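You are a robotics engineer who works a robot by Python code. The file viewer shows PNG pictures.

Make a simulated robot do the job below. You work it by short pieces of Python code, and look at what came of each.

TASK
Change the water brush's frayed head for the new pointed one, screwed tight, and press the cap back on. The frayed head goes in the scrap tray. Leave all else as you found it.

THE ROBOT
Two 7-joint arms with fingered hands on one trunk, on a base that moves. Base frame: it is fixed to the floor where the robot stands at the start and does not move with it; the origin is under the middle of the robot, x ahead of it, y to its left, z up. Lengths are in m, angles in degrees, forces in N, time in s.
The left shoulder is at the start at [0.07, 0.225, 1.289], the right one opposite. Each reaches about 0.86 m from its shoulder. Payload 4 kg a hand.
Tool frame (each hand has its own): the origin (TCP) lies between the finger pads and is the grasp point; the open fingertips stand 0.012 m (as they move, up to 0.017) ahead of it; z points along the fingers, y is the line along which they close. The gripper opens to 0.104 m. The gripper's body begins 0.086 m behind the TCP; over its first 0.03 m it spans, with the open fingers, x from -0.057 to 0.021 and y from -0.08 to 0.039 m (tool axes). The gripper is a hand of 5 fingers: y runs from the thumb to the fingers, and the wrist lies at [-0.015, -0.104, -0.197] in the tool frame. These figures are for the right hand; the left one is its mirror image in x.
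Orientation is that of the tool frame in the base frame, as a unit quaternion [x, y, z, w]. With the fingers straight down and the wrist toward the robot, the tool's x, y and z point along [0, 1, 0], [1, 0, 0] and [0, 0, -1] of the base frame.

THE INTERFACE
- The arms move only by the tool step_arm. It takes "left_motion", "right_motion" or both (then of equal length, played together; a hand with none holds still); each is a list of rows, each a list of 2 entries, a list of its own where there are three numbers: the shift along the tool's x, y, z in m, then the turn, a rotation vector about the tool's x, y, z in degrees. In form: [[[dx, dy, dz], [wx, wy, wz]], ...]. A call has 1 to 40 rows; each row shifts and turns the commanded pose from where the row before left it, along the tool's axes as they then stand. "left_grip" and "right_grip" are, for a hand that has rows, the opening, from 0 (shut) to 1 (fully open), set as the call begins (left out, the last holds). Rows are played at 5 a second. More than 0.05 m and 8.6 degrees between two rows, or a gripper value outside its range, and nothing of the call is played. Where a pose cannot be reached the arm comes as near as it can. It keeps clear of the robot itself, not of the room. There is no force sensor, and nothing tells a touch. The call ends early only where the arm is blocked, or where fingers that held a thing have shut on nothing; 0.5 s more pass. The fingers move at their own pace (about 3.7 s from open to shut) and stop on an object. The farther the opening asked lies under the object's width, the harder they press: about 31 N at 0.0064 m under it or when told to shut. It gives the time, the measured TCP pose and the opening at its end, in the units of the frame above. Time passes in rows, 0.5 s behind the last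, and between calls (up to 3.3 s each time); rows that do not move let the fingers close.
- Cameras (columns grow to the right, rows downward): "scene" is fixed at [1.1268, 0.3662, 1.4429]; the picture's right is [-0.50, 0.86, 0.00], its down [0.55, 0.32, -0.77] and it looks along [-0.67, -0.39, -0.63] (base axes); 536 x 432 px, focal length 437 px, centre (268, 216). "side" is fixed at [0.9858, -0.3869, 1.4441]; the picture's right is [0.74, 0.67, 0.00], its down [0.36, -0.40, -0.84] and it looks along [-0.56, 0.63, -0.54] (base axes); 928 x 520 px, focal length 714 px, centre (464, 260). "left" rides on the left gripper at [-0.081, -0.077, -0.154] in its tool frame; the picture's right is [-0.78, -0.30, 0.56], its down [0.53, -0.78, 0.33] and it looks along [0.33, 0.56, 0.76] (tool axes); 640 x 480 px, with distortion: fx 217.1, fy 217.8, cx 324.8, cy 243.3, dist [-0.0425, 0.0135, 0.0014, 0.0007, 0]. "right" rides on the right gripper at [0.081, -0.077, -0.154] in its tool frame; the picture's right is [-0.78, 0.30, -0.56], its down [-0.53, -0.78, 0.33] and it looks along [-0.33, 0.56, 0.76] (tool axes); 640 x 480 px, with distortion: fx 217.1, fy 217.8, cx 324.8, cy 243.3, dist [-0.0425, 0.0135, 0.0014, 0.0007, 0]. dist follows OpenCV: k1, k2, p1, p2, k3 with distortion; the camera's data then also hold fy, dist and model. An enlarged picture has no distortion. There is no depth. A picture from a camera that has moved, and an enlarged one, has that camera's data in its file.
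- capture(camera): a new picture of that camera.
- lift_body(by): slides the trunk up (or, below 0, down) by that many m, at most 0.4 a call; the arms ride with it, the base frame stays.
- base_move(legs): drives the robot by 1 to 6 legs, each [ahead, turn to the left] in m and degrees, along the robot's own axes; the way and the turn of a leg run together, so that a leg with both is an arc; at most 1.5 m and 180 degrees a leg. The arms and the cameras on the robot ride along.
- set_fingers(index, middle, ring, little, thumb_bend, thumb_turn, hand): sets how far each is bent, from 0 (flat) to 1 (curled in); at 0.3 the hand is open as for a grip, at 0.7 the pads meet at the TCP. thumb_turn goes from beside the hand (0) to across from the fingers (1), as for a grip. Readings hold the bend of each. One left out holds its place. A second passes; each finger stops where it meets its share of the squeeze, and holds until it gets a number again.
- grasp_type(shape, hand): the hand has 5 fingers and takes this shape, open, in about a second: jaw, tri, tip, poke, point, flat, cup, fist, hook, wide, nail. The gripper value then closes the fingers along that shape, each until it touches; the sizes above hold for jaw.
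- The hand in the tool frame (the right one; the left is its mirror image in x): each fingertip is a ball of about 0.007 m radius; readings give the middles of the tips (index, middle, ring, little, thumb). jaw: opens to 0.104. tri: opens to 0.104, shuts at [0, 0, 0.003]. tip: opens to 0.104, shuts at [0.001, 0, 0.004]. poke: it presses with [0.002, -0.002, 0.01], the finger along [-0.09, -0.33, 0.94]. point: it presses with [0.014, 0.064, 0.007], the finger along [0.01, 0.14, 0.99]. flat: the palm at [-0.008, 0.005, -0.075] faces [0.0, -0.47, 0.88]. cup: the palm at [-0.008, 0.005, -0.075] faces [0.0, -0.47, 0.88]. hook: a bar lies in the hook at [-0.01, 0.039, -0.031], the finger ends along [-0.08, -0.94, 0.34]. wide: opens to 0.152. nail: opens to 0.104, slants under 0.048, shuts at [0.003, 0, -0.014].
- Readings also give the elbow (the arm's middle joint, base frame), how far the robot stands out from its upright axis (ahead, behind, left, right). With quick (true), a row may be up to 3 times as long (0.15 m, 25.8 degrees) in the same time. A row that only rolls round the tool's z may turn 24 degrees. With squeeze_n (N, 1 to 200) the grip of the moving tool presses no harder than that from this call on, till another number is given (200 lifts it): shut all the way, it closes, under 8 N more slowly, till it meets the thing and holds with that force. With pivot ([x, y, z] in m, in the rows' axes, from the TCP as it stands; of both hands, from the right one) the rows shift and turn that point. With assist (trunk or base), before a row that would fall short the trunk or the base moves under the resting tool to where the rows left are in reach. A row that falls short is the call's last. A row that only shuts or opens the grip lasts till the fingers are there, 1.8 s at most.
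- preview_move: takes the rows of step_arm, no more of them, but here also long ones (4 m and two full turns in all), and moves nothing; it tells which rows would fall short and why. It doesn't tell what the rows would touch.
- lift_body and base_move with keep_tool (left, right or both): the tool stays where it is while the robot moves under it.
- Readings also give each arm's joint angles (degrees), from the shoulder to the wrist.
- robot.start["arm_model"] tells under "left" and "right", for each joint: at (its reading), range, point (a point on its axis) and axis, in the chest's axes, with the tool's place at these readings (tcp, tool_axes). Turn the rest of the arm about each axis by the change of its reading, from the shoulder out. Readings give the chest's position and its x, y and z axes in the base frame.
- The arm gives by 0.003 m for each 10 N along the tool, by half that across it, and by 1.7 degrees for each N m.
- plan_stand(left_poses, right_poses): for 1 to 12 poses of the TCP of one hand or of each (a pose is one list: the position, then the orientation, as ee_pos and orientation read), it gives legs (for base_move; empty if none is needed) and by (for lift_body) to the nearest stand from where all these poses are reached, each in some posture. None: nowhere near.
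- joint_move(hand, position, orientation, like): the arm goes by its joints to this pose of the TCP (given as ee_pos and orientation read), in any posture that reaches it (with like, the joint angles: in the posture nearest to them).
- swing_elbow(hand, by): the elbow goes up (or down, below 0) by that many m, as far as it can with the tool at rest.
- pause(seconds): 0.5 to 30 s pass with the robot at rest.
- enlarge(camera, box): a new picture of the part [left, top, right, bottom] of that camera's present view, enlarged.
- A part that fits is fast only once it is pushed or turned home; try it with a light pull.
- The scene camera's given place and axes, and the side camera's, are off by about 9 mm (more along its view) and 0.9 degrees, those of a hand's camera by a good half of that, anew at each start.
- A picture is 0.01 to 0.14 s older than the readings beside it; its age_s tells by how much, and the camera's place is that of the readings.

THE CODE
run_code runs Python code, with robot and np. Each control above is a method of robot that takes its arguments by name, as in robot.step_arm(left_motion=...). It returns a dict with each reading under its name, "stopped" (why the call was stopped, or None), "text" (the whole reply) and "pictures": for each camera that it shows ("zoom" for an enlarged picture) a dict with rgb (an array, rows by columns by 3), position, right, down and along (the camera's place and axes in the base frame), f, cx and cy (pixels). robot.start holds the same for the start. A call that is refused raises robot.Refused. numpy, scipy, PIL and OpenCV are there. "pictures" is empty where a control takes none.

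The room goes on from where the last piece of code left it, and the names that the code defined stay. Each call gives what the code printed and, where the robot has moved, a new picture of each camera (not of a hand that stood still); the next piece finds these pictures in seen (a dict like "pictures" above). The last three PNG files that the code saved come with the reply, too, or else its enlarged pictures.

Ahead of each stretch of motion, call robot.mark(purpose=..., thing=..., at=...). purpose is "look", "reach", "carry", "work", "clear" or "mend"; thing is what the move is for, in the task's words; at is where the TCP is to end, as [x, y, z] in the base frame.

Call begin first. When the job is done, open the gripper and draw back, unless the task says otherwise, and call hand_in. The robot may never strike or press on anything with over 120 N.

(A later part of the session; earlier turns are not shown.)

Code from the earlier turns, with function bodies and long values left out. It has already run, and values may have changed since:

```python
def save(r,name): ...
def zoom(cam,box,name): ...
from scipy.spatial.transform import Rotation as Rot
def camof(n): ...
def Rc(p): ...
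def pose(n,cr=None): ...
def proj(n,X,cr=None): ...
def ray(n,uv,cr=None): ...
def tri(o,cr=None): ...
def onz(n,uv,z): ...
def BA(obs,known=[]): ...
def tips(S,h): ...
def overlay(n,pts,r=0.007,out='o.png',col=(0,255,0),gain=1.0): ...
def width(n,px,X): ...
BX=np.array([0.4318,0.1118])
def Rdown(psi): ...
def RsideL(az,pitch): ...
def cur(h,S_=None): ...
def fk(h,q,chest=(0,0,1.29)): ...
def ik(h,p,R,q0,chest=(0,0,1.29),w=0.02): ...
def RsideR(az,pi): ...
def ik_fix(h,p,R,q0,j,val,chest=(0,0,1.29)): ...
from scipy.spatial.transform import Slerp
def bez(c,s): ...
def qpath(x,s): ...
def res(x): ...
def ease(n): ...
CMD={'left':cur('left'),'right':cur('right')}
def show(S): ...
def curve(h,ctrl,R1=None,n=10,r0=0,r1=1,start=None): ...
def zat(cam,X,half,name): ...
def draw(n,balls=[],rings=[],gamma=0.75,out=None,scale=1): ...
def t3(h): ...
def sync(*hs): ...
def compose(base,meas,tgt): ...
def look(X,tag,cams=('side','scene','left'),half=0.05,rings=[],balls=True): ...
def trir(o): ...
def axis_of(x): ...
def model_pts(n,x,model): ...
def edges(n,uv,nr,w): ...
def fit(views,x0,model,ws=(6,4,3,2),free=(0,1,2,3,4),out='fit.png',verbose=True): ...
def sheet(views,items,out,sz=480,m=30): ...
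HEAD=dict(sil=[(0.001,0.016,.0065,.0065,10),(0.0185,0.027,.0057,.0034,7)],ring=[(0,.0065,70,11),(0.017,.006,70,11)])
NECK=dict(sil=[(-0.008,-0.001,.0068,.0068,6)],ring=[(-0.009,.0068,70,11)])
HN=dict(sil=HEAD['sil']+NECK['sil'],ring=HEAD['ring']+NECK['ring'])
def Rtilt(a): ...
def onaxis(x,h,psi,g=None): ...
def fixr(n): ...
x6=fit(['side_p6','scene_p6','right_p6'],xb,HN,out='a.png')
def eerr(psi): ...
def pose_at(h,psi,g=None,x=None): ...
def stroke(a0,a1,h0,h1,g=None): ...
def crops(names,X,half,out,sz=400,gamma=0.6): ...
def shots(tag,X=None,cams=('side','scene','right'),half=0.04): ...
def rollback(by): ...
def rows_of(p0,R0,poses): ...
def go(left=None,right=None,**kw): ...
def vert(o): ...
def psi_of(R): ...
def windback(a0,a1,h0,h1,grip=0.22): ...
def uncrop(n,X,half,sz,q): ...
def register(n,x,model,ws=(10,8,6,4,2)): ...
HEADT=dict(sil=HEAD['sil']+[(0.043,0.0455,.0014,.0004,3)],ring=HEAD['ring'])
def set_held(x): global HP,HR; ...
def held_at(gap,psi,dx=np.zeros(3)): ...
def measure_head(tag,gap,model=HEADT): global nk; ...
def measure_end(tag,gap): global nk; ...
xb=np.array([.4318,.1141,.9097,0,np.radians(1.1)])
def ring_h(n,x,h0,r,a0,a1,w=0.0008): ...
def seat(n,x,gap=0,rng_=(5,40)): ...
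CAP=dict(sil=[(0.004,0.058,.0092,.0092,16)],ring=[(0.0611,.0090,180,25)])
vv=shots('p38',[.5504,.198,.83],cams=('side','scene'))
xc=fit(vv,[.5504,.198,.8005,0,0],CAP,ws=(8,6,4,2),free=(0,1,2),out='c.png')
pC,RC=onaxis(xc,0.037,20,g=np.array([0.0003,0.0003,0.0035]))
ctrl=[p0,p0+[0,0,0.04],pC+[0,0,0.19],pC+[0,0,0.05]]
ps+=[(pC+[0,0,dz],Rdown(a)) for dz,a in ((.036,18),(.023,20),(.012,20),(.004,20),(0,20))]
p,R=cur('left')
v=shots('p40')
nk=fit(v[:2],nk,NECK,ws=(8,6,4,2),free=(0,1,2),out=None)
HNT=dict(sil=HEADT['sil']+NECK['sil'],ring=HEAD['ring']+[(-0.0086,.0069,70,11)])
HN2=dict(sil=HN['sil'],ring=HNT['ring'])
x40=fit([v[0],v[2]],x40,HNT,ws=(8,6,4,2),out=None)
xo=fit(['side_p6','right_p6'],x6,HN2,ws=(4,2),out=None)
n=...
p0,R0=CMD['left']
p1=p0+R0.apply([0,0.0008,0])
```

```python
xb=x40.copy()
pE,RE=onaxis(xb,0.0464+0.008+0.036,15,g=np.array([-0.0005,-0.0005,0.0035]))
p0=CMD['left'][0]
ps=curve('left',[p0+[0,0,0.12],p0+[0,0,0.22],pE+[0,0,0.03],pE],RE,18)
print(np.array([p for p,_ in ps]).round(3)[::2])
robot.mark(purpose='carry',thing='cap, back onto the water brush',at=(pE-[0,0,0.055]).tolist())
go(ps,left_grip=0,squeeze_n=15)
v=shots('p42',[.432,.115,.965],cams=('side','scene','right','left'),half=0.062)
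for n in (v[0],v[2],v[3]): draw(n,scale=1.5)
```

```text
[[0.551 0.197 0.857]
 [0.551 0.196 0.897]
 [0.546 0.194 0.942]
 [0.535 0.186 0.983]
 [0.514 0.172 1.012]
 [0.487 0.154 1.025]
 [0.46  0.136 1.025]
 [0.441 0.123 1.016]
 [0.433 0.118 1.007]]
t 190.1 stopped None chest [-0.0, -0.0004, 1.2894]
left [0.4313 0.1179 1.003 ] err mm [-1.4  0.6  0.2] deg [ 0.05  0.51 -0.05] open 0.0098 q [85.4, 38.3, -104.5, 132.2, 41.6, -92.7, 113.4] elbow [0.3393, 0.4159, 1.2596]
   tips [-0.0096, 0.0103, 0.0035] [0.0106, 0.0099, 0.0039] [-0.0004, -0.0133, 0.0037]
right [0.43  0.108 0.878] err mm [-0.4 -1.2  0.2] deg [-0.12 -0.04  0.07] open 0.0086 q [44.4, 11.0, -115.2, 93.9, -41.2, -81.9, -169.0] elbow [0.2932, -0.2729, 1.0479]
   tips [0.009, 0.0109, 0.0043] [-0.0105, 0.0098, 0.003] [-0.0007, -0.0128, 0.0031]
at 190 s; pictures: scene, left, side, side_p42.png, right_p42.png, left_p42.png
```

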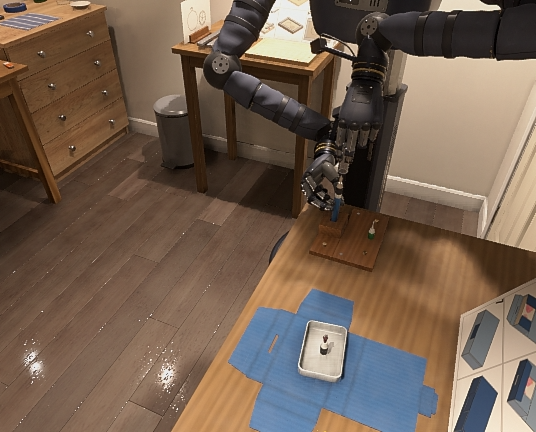

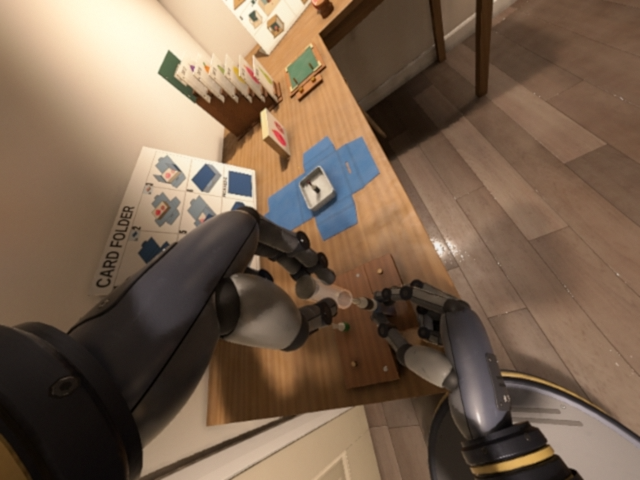

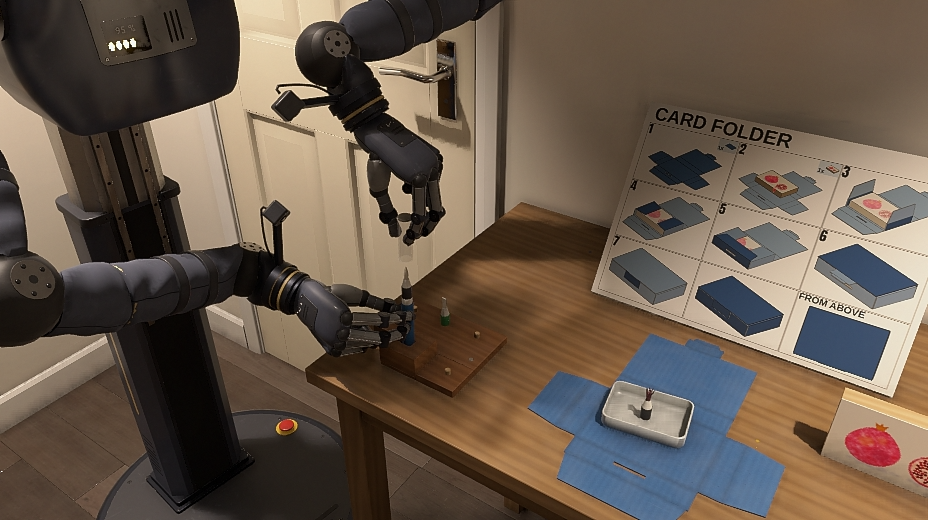

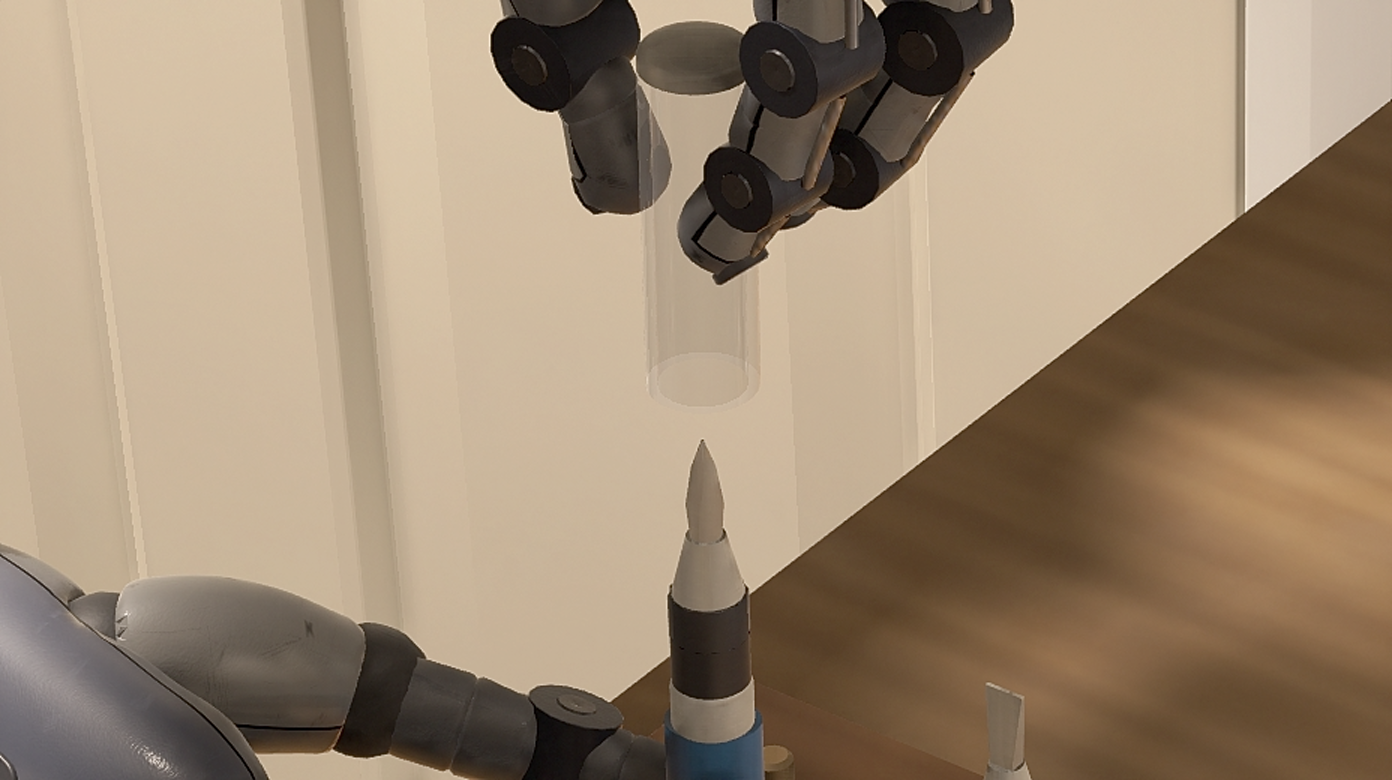

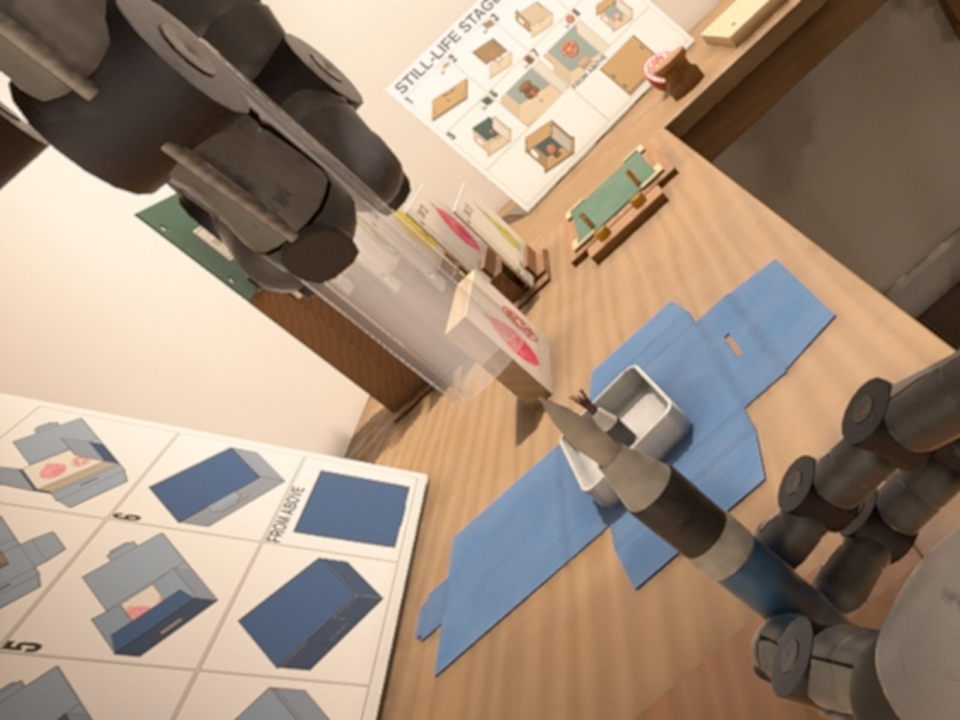

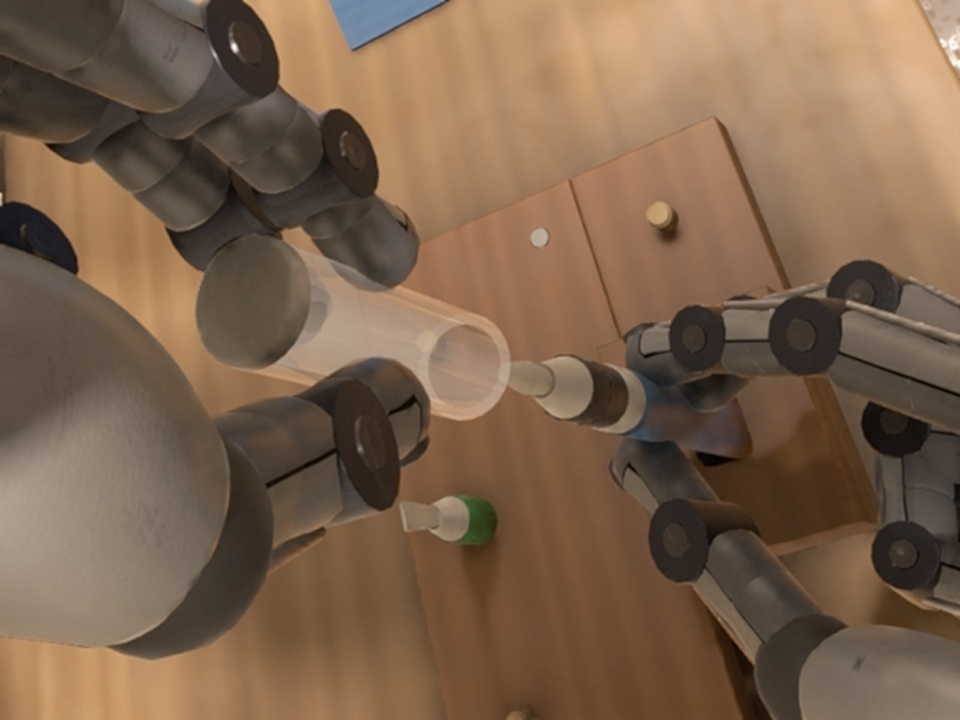

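```python
nk=fit(v[:2],nk,NECK,ws=(6,4,2),free=(0,1,2),out=None)
xb=np.r_[nk[:3]-[0.0001,0.0001,0.0006],x40[3:]]
register(v[2],xb,HNT,ws=(6,4,2)); register(v[3],xb,HN2,ws=(6,4,2))
cb=trir({v[0]:(703/1.5,379/1.5),v[3]:(464/1.5,365/1.5)})
ct=trir({v[0]:(693/1.5,50/1.5),v[3]:(251/1.5,302/1.5)})
d=ct-cb; print(np.linalg.norm(d),np.degrees(d[:2]/d[2]))
CAP2=dict(sil=[(0.002,0.028,.0092,.0092,10)],ring=[(0.0611,.0090,180,25),(0,.0092,180,25)])
xcp=fit(v,[*cb,*(d[:2]/d[2])],CAP2,ws=(3,2),out=None)
sheet(v,[(xcp,CAP2),(xb,HNT)],'a.png',sz=480,m=10)
dd=xcp[:3]-xb[:3]; a=axis_of(xb); print('along',dd@a,'lateral',(dd-a*(dd@a))*1000)
```

```text
fit [0.4323 0.1145 0.9097] tilt deg [0.   1.15] med res 0.36
registered right_p42 [0.8351 0.1168]
registered left_p42 [ 1.1955 -0.0589]
[0.4318 0.1167 0.9661] {'side_p42': [0.0, -0.0], 'left_p42': [0.0, 0.0]}
[0.4328 0.1177 1.0261] {'side_p42': [0.4, -0.5], 'left_p42': [0.7, 0.1]}
0.05999680447792276 [0.9188 0.9148]
fit [0.4318 0.1171 0.9655] tilt deg [1.3  0.95] med res 0.2
along 0.0564528292184901 lateral [-0.4641  1.3638 -0.0316]
at 190 s; pictures: a.png
```

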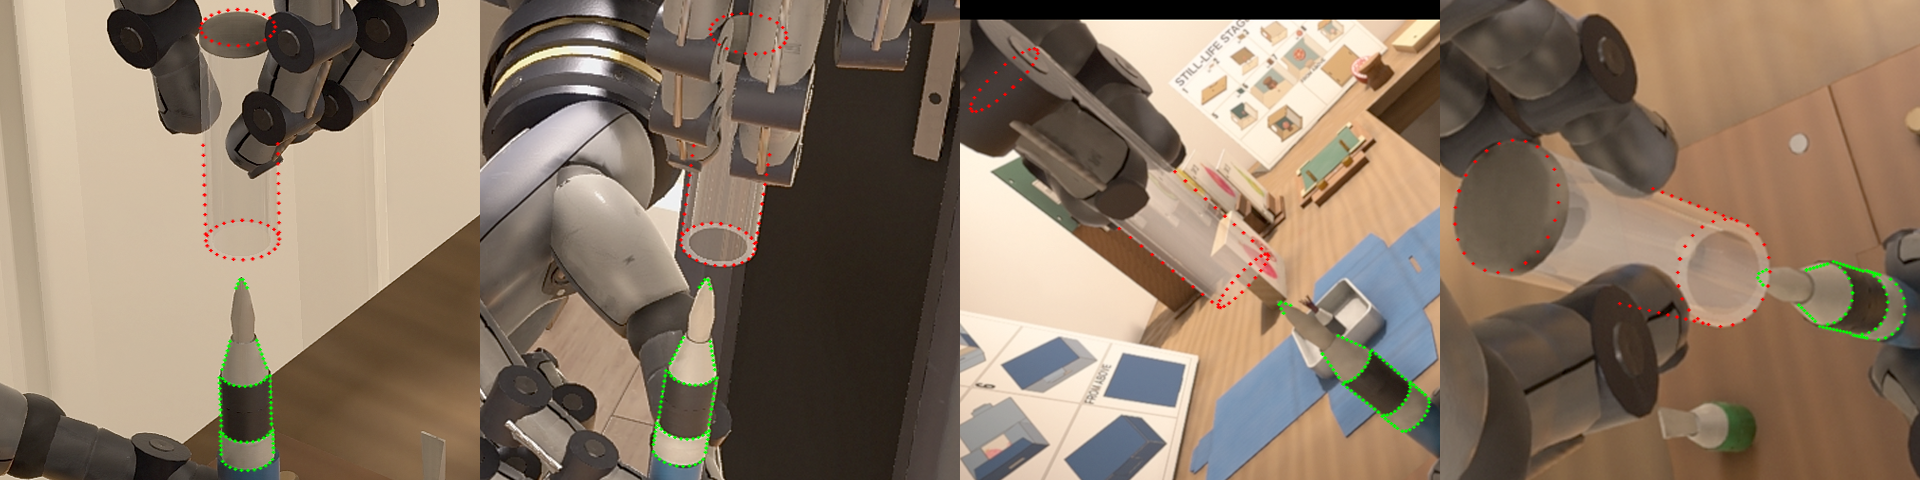

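```python
xcp[3]=np.radians(1.1); set_held(xcp); PS=psi_of(CMD['left'][1])
go([held_at(g,PS) for g in (.053,.046,.037,.029,.024,.022)])
def measure_cap(tag,g):
    global nk
    v=shots(tag,xb[:3]+[0,0,max(g,0)/2+0.025],cams=('side','scene','right','left'),half=0.05)
    nk=fit(v[:2],nk,NECK,ws=(6,4,2),free=(0,1,2),out=None)
    xh=np.r_[nk[:3]-[0.0001,0.0001,0.0006],xb[3:]]
    register(v[2],nk,NECK,ws=(6,4,2)); register(v[3],nk,NECK,ws=(8,6,4,2))
    x=fit([v[0],v[1],v[3]],[*(xh[:3]+axis_of(xh)*g),*xh[3:]],CAP2,ws=(6,4,3,2),out=None)
    sheet([v[0],v[1],v[3]],[(x,CAP2),(nk,NECK)],'a.png',sz=520,m=10)
    dd=x[:3]-xh[:3]; a=axis_of(xh); print('along',dd@a,'lateral',(dd-a*(dd@a))*1000); return x,xh
xcp,xh=measure_cap('p43',.022)
```

```text
t 191.7 stopped None chest [-0.0, -0.0003, 1.2894]
left [0.4335 0.1153 0.9689] err mm [ 1.  -0.   0.5] deg [-0.16  0.58  0.03] open 0.0096 q [81.5, 37.5, -108.2, 130.1, 34.5, -90.3, 115.8] elbow [0.341, 0.4137, 1.2424]
   tips [-0.0094, 0.0105, 0.0037] [0.0106, 0.0099, 0.0039] [-0.0004, -0.0133, 0.0037]
right [0.4301 0.1081 0.878 ] err mm [-0.3 -1.1  0.2] deg [-0.12 -0.04  0.07] open 0.0086 q [44.4, 11.0, -115.2, 93.9, -41.2, -81.9, -169.0] elbow [0.2932, -0.2729, 1.0479]
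   tips [0.009, 0.0109, 0.0043] [-0.0105, 0.0098, 0.003] [-0.0007, -0.0128, 0.0031]
fit [0.4324 0.1145 0.9097] tilt deg [0.   1.15] med res 0.31
registered right_p43 [ 0.658 -0.119]
registered left_p43 [0.6952 0.1815]
fit [0.4333 0.1157 0.9299] tilt deg [-0.08  0.37] med res 0.3
along 0.020773869211331262 lateral [ 0.9757  0.7455 -0.0184]
at 192 s; pictures: scene, left, side, a.png
```

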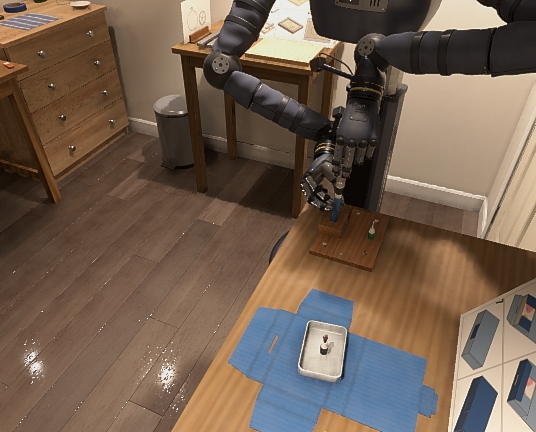

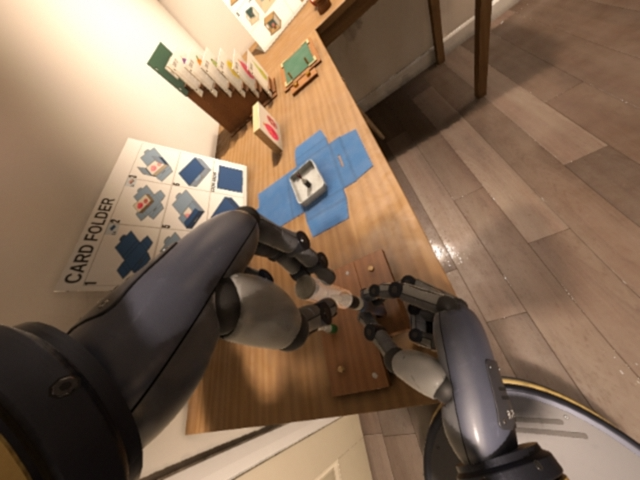

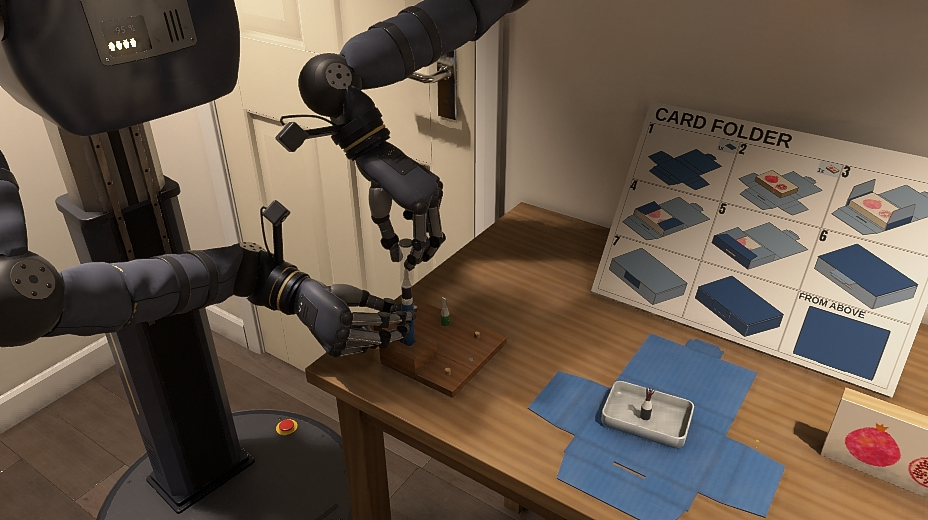

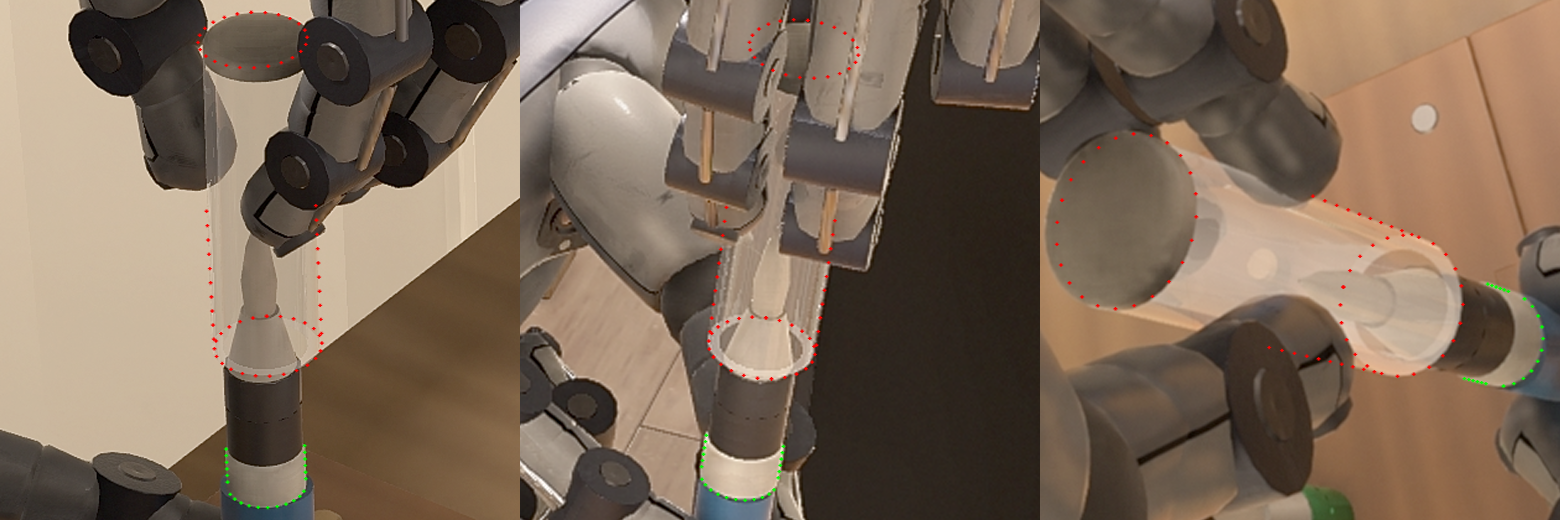

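```python
xb=xh.copy(); xcp[3:]=np.radians([0,0.8]); set_held(xcp); PS=psi_of(CMD['left'][1])
go([held_at(g,PS) for g in (.0205,.0185,.016,.012,.007,.003)])
xcp,xh=measure_cap('p44',.003)
```

```text
t 193.2 stopped None chest [0.0001, -0.0004, 1.2894]
left [0.4298 0.115  0.9522] err mm [-1.7  0.4  1.5] deg [-0.08  0.3   0.03] open 0.0093 q [79.1, 37.3, -109.4, 129.1, 31.3, -89.3, 116.7] elbow [0.3382, 0.4072, 1.2287]
   tips [-0.009, 0.0103, 0.0042] [0.0106, 0.0099, 0.0039] [-0.0004, -0.0133, 0.0037]
right [0.43  0.108 0.878] err mm [-0.4 -1.2  0.2] deg [-0.12 -0.04  0.07] open 0.0086 q [44.4, 11.0, -115.2, 93.9, -41.2, -81.9, -169.0] elbow [0.2932, -0.2729, 1.0479]
   tips [0.009, 0.0109, 0.0043] [-0.0105, 0.0098, 0.003] [-0.0007, -0.0128, 0.0031]
fit [0.4323 0.1144 0.9097] tilt deg [0.   1.15] med res 0.31
registered right_p44 [0.7435 0.0607]
registered left_p44 [ 1.9967 -0.1211]
fit [0.4313 0.1144 0.9129] tilt deg [0.13 1.37] med res 0.27
along 0.0038450270533045543 lateral [-0.861   0.0246  0.0002]
at 193 s; pictures: scene, left, side, a.png
```

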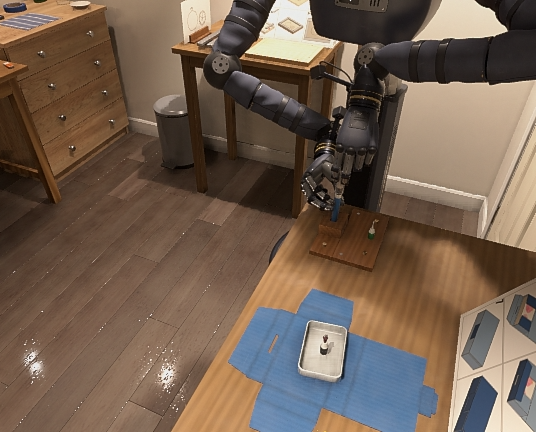

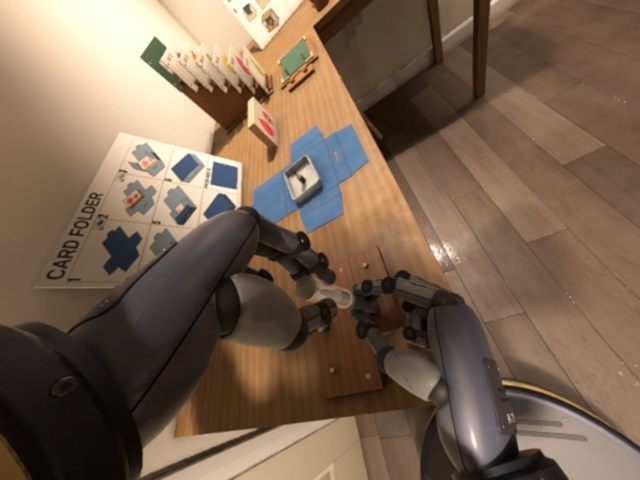

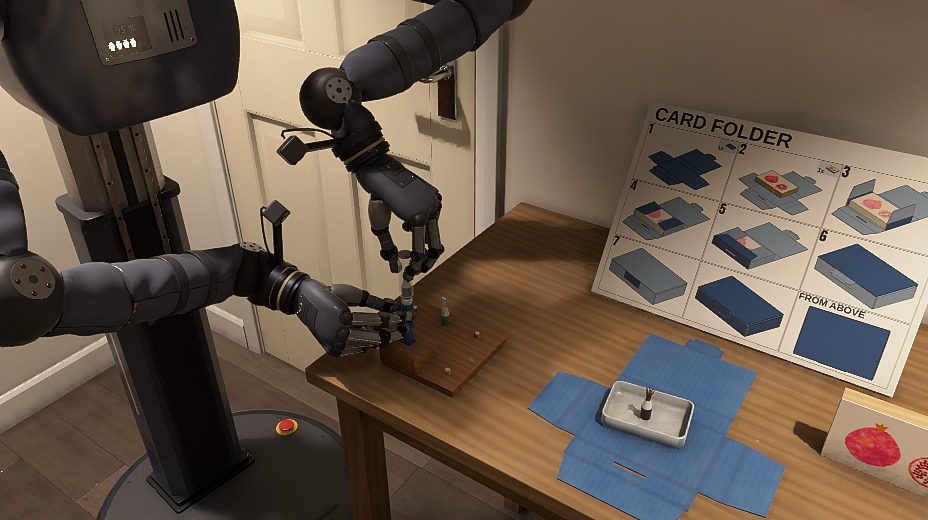

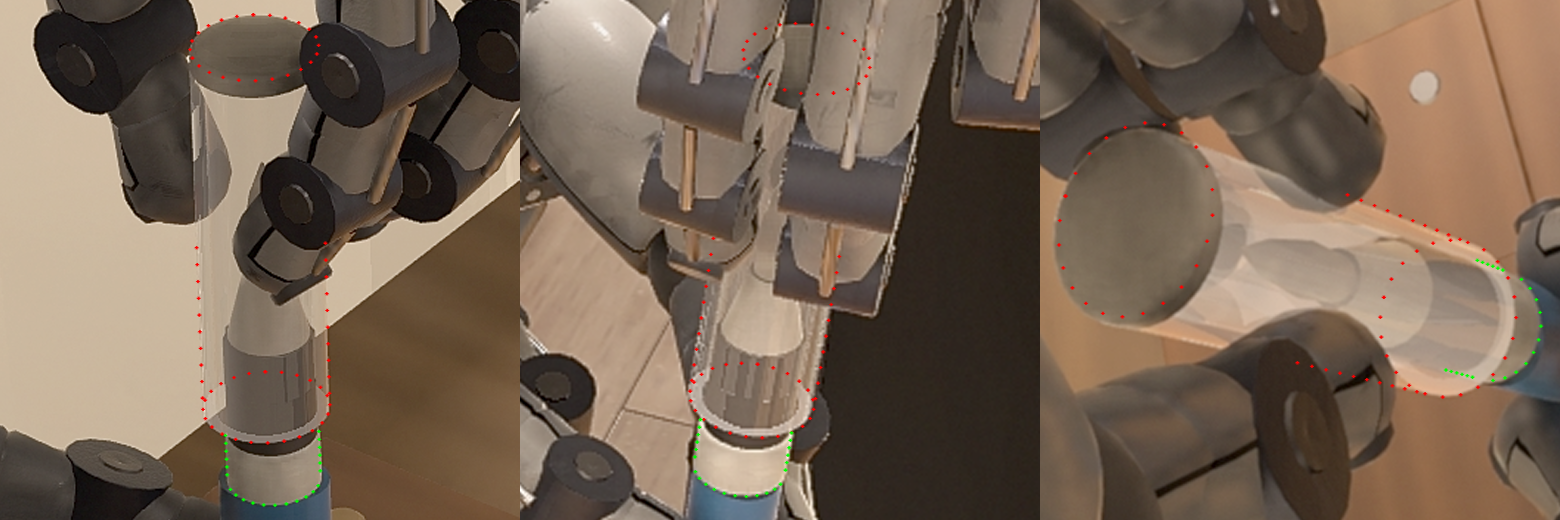

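```python
xb=xh.copy(); set_held(xcp); PS=psi_of(CMD['left'][1])
robot.mark(purpose='work',thing='press the cap home',at=held_at(-.0088,PS)[0].tolist())
go([held_at(g,PS) for g in (.003,.001,-.002,-.005,-.008,-.011,-.013,-.0145)],left_grip=0,squeeze_n=22)
v=shots('p45',xb[:3]+[0,0,0.02],cams=('side','scene','right','left'),half=0.05)
xs=fit([v[0],v[1]],[*(xb[:3]-axis_of(xb)*.0088),*xb[3:]],CAP2,ws=(8,6,4,2),out='a.png')
xs0=fit(['side2','scene2'],[*BX,.9003,0,0],CAP2,ws=(6,4,2),out=None)
crops([['side2','side_p45','right_p45'],['scene2','scene_p45','left_p45']],np.array([.432,.1135,.907]),0.02,'b.png',sz=420)
```

```text
t 195.3 stopped None chest [-0.0014, -0.0013, 1.289]
left [0.4319 0.1155 0.9382] err mm [-0.4  1.4  5.9] deg [ 0.05 -0.17 -0.05] open 0.0082 q [77.2, 36.8, -110.1, 127.5, 28.7, -88.6, 117.0] elbow [0.338, 0.4077, 1.2224]
   tips [-0.0106, 0.0091, 0.0028] [0.0072, 0.0112, 0.0038] [-0.0004, -0.0133, 0.0017]
right [0.4305 0.107  0.8788] err mm [ 0.1 -2.2  1. ] deg [0.02 0.04 0.05] open 0.0085 q [44.3, 11.0, -115.2, 93.7, -41.2, -81.9, -168.9] elbow [0.2932, -0.2729, 1.0479]
   tips [0.009, 0.0109, 0.0043] [-0.0105, 0.0098, 0.003] [0.0001, -0.013, 0.0036]
fit [0.4302 0.1149 0.8984] tilt deg [1.31 1.8 ] med res 0.31
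fit [0.4318 0.1119 0.9008] tilt deg [ 0.39 -0.34] med res 0.27
at 195 s; pictures: scene, left, side, a.png, b.png
```

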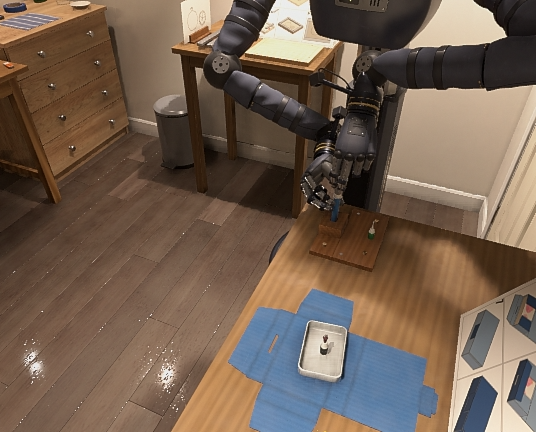

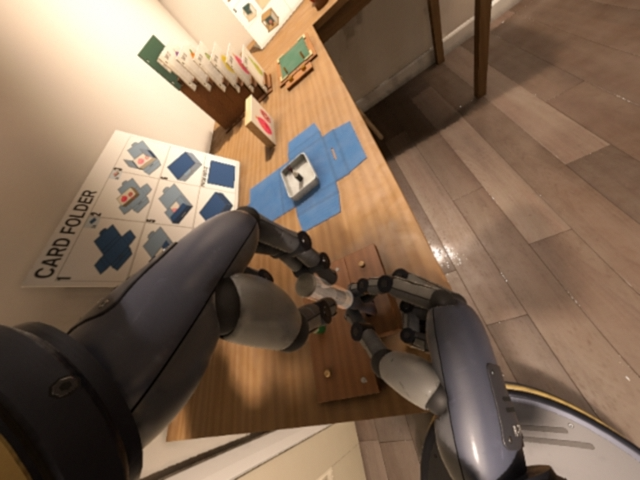

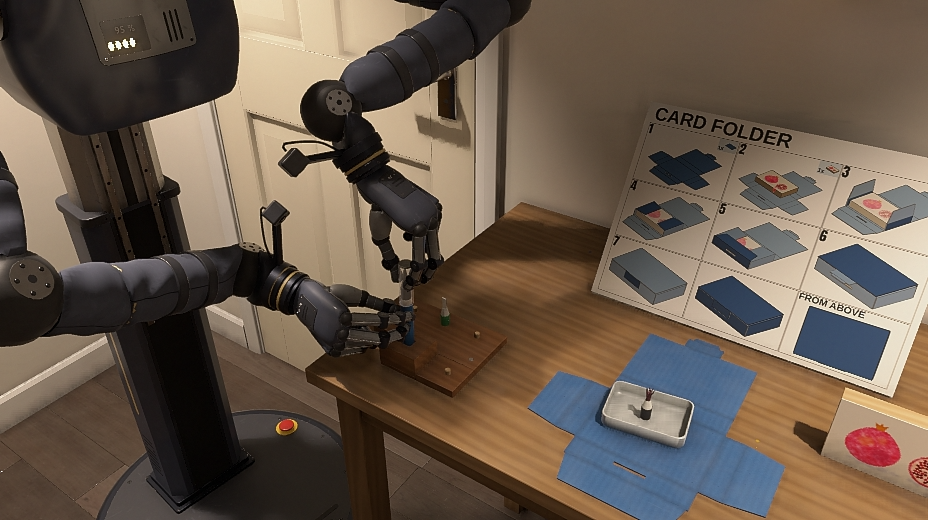

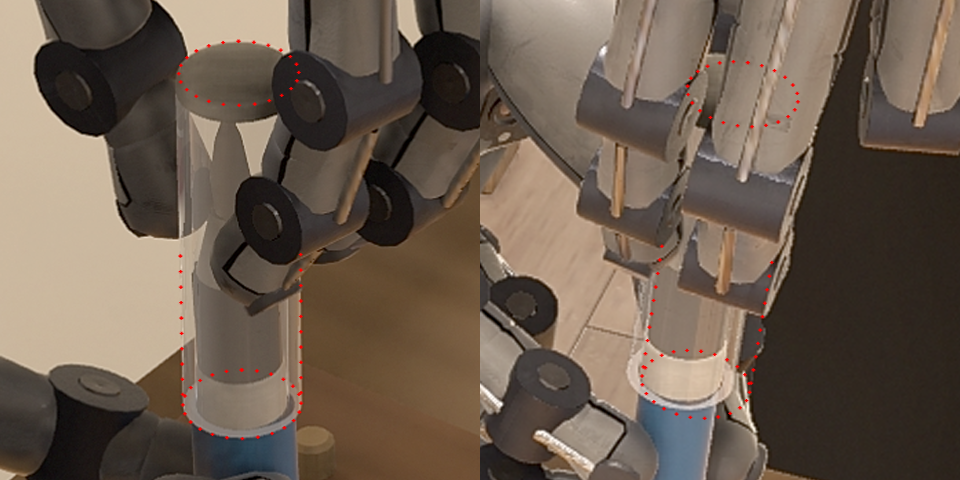

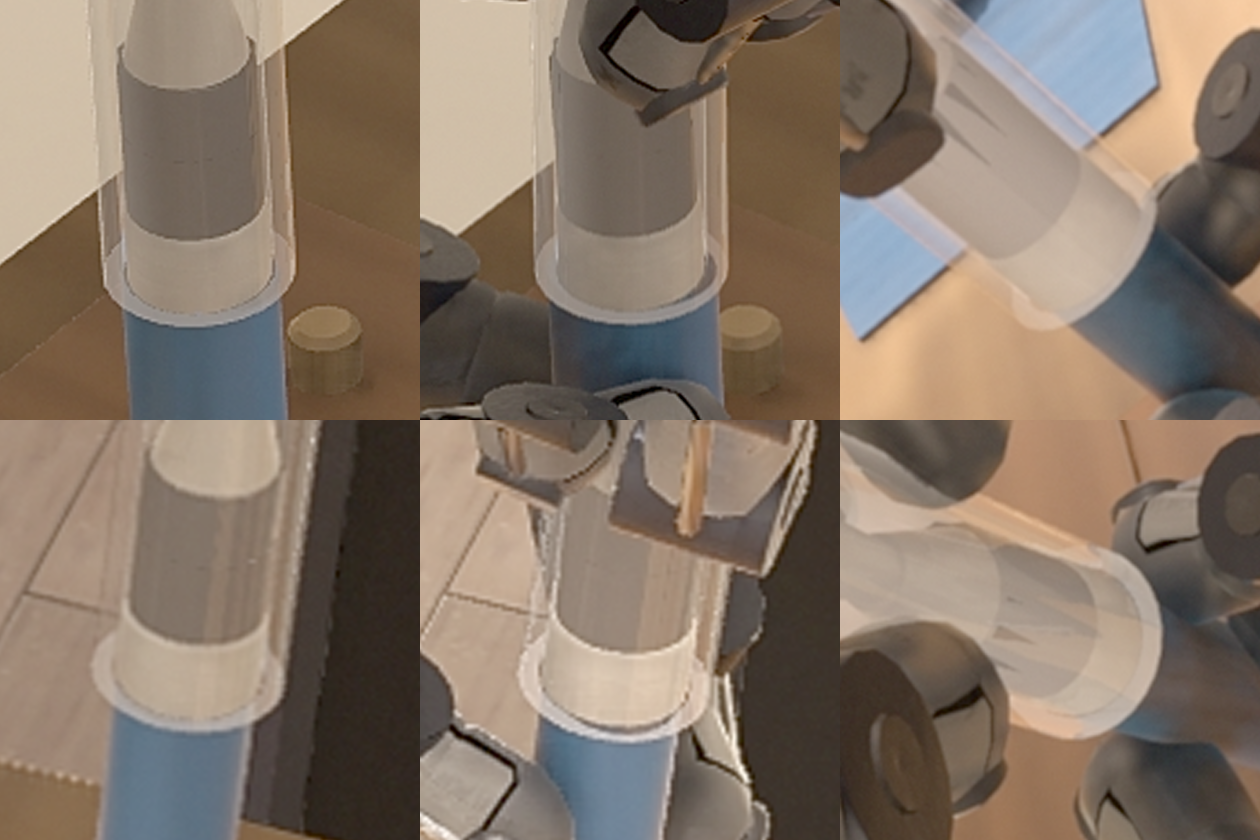

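```python
robot.mark(purpose='work',thing='cap, light pull to check that it holds',at=held_at(-.007,PS)[0].tolist())
go([held_at(g,PS) for g in (-.012,-.0105)])
go([held_at(g,PS) for g in (-.0105,-.0105,-.0105,-.0095,-.008,-.007)],left_grip=0,squeeze_n=1.2)
v=shots('p46',xb[:3]+[0,0,0.02],cams=('side','scene','right','left'),half=0.05)
crops([['side_p45','side_p46','right_p46'],['scene_p45','scene_p46','left_p46']],np.array([.432,.1135,.912]),0.026,'b.png',sz=420)
draw('side_p46'); draw('left_p46')
```

```text
t 196.0 stopped None chest [-0.0005, -0.0008, 1.2885]
left [0.4318 0.116  0.939 ] err mm [-0.5  1.8  2.7] deg [0.17 0.17 0.04] open 0.0078 q [78.3, 36.6, -110.9, 127.5, 29.6, -88.2, 117.5] elbow [0.3374, 0.4079, 1.229]
   tips [-0.0106, 0.0091, 0.0028] [0.0072, 0.0112, 0.0038] [-0.0004, -0.0133, 0.0017]
right [0.4306 0.1072 0.8789] err mm [ 0.2 -2.   1.1] deg [0.02 0.04 0.05] open 0.0085 q [44.3, 11.0, -115.2, 93.8, -41.2, -81.9, -168.9] elbow [0.2932, -0.2729, 1.0479]
   tips [0.009, 0.0109, 0.0043] [-0.0105, 0.0098, 0.003] [0.0001, -0.013, 0.0036]
t 197.7 stopped None chest [-0.0001, -0.0006, 1.2886]
left [0.4321 0.1143 0.9398] err mm [-0.2  0.  -0. ] deg [-0.17  0.29 -0.06] open 0.0089 q [78.3, 36.8, -110.7, 127.7, 29.8, -88.1, 117.3] elbow [0.3361, 0.4081, 1.2269]
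   tips [-0.0084, 0.0112, 0.0051] [0.0072, 0.0119, 0.004] [-0.0013, -0.0151, 0.0022]
right [0.4297 0.1083 0.8785] err mm [-0.7 -0.9  0.7] deg [-0.06 -0.   -0.01] open 0.0085 q [44.3, 11.0, -115.2, 93.8, -41.2, -81.9, -169.0] elbow [0.2932, -0.2729, 1.0479]
   tips [0.009, 0.0109, 0.0043] [-0.0105, 0.0098, 0.003] [-0.0006, -0.0121, 0.0028]
at 198 s; pictures: scene, side, b.png, side_p46.png, left_p46.png
```

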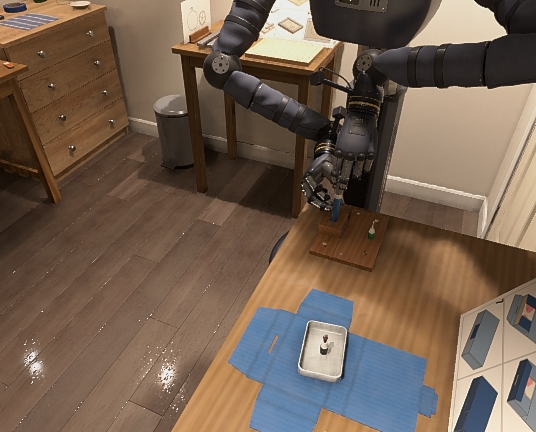

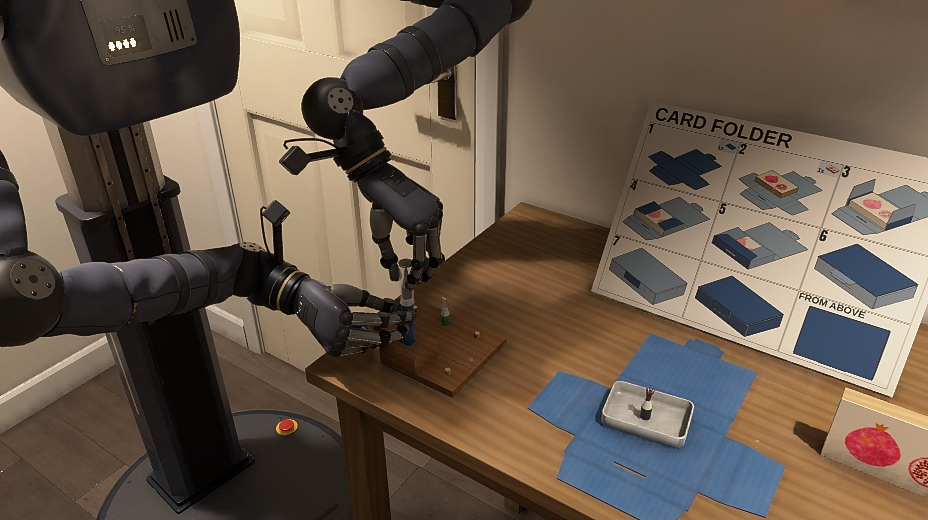

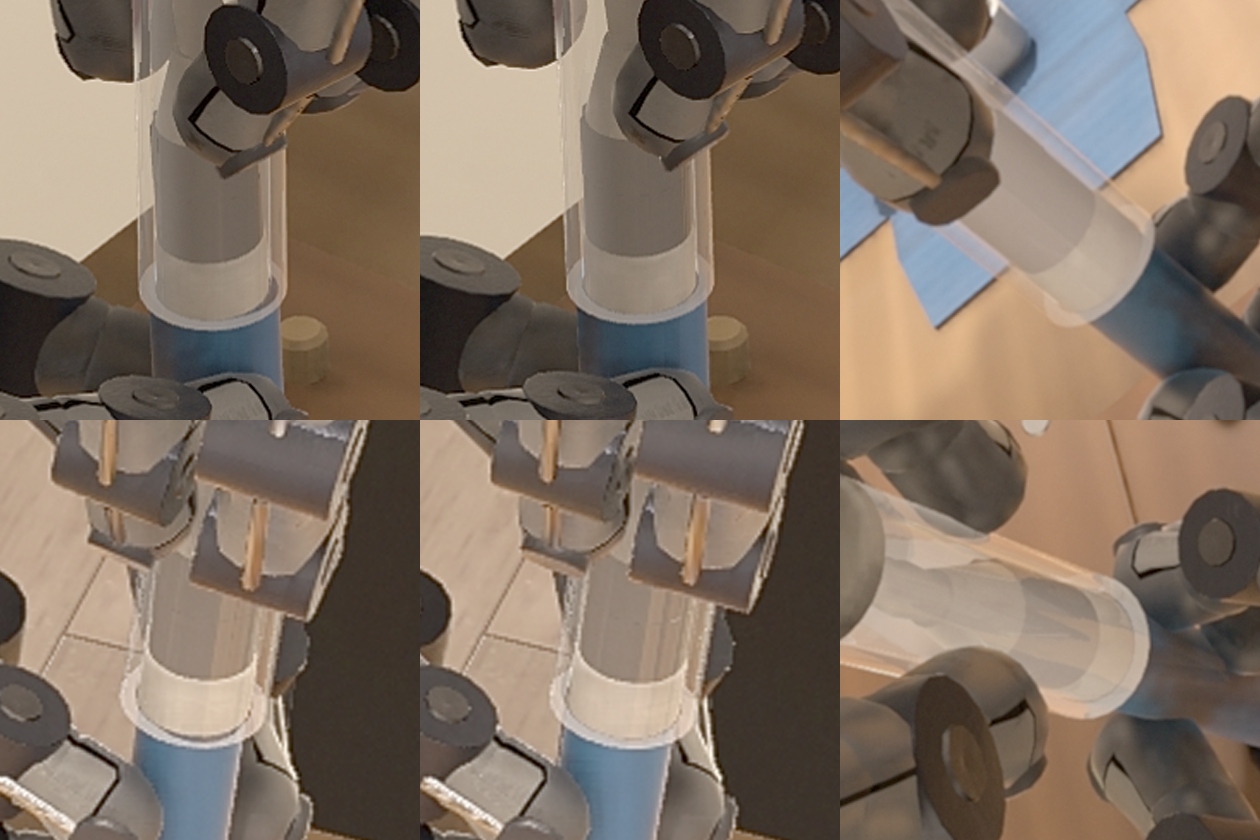

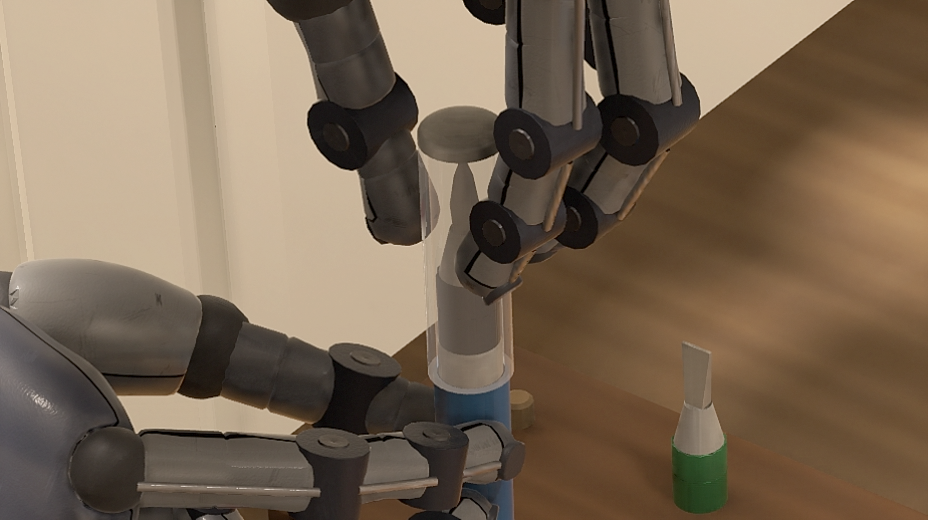

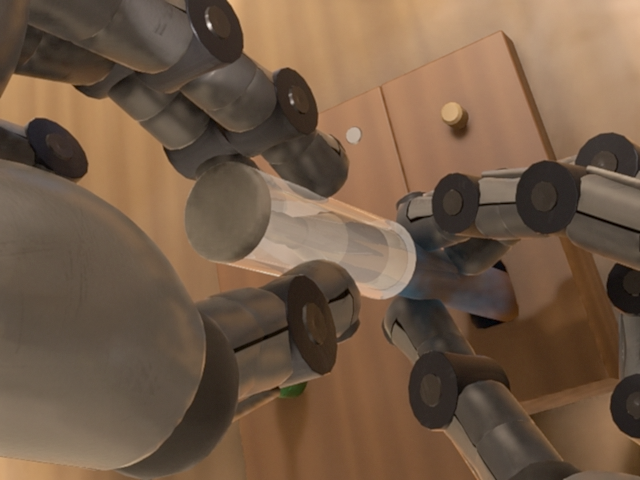

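```python
go([held_at(g,PS) for g in (-.0055,-.004)])
v=shots('p47',xb[:3]+[0,0,0.02],cams=('side','scene','right','left'),half=0.05)
crops([['side_p46','side_p47','right_p47'],['scene_p46','scene_p47','left_p47']],np.array([.432,.1135,.916]),0.028,'b.png',sz=420)
```

```text
t 198.6 stopped None chest [0.0, -0.0006, 1.2886]
left [0.4325 0.1148 0.9409] err mm [ 0.2  0.5 -1.9] deg [-0.1   0.38 -0.06] open 0.009 q [78.4, 36.8, -110.5, 128.0, 29.9, -88.4, 117.3] elbow [0.3361, 0.4081, 1.2269]
   tips [-0.0091, 0.0104, 0.0045] [0.0078, 0.0111, 0.0045] [-0.0013, -0.0151, 0.0022]
right [0.4295 0.1083 0.8789] err mm [-0.9 -0.9  1.1] deg [-0.06 -0.   -0.01] open 0.0085 q [44.3, 11.0, -115.2, 93.9, -41.3, -82.0, -169.0] elbow [0.2932, -0.2729, 1.0479]
   tips [0.009, 0.0109, 0.0043] [-0.0105, 0.0098, 0.003] [-0.0008, -0.0114, 0.0033]
at 199 s; pictures: scene, side, b.png
```

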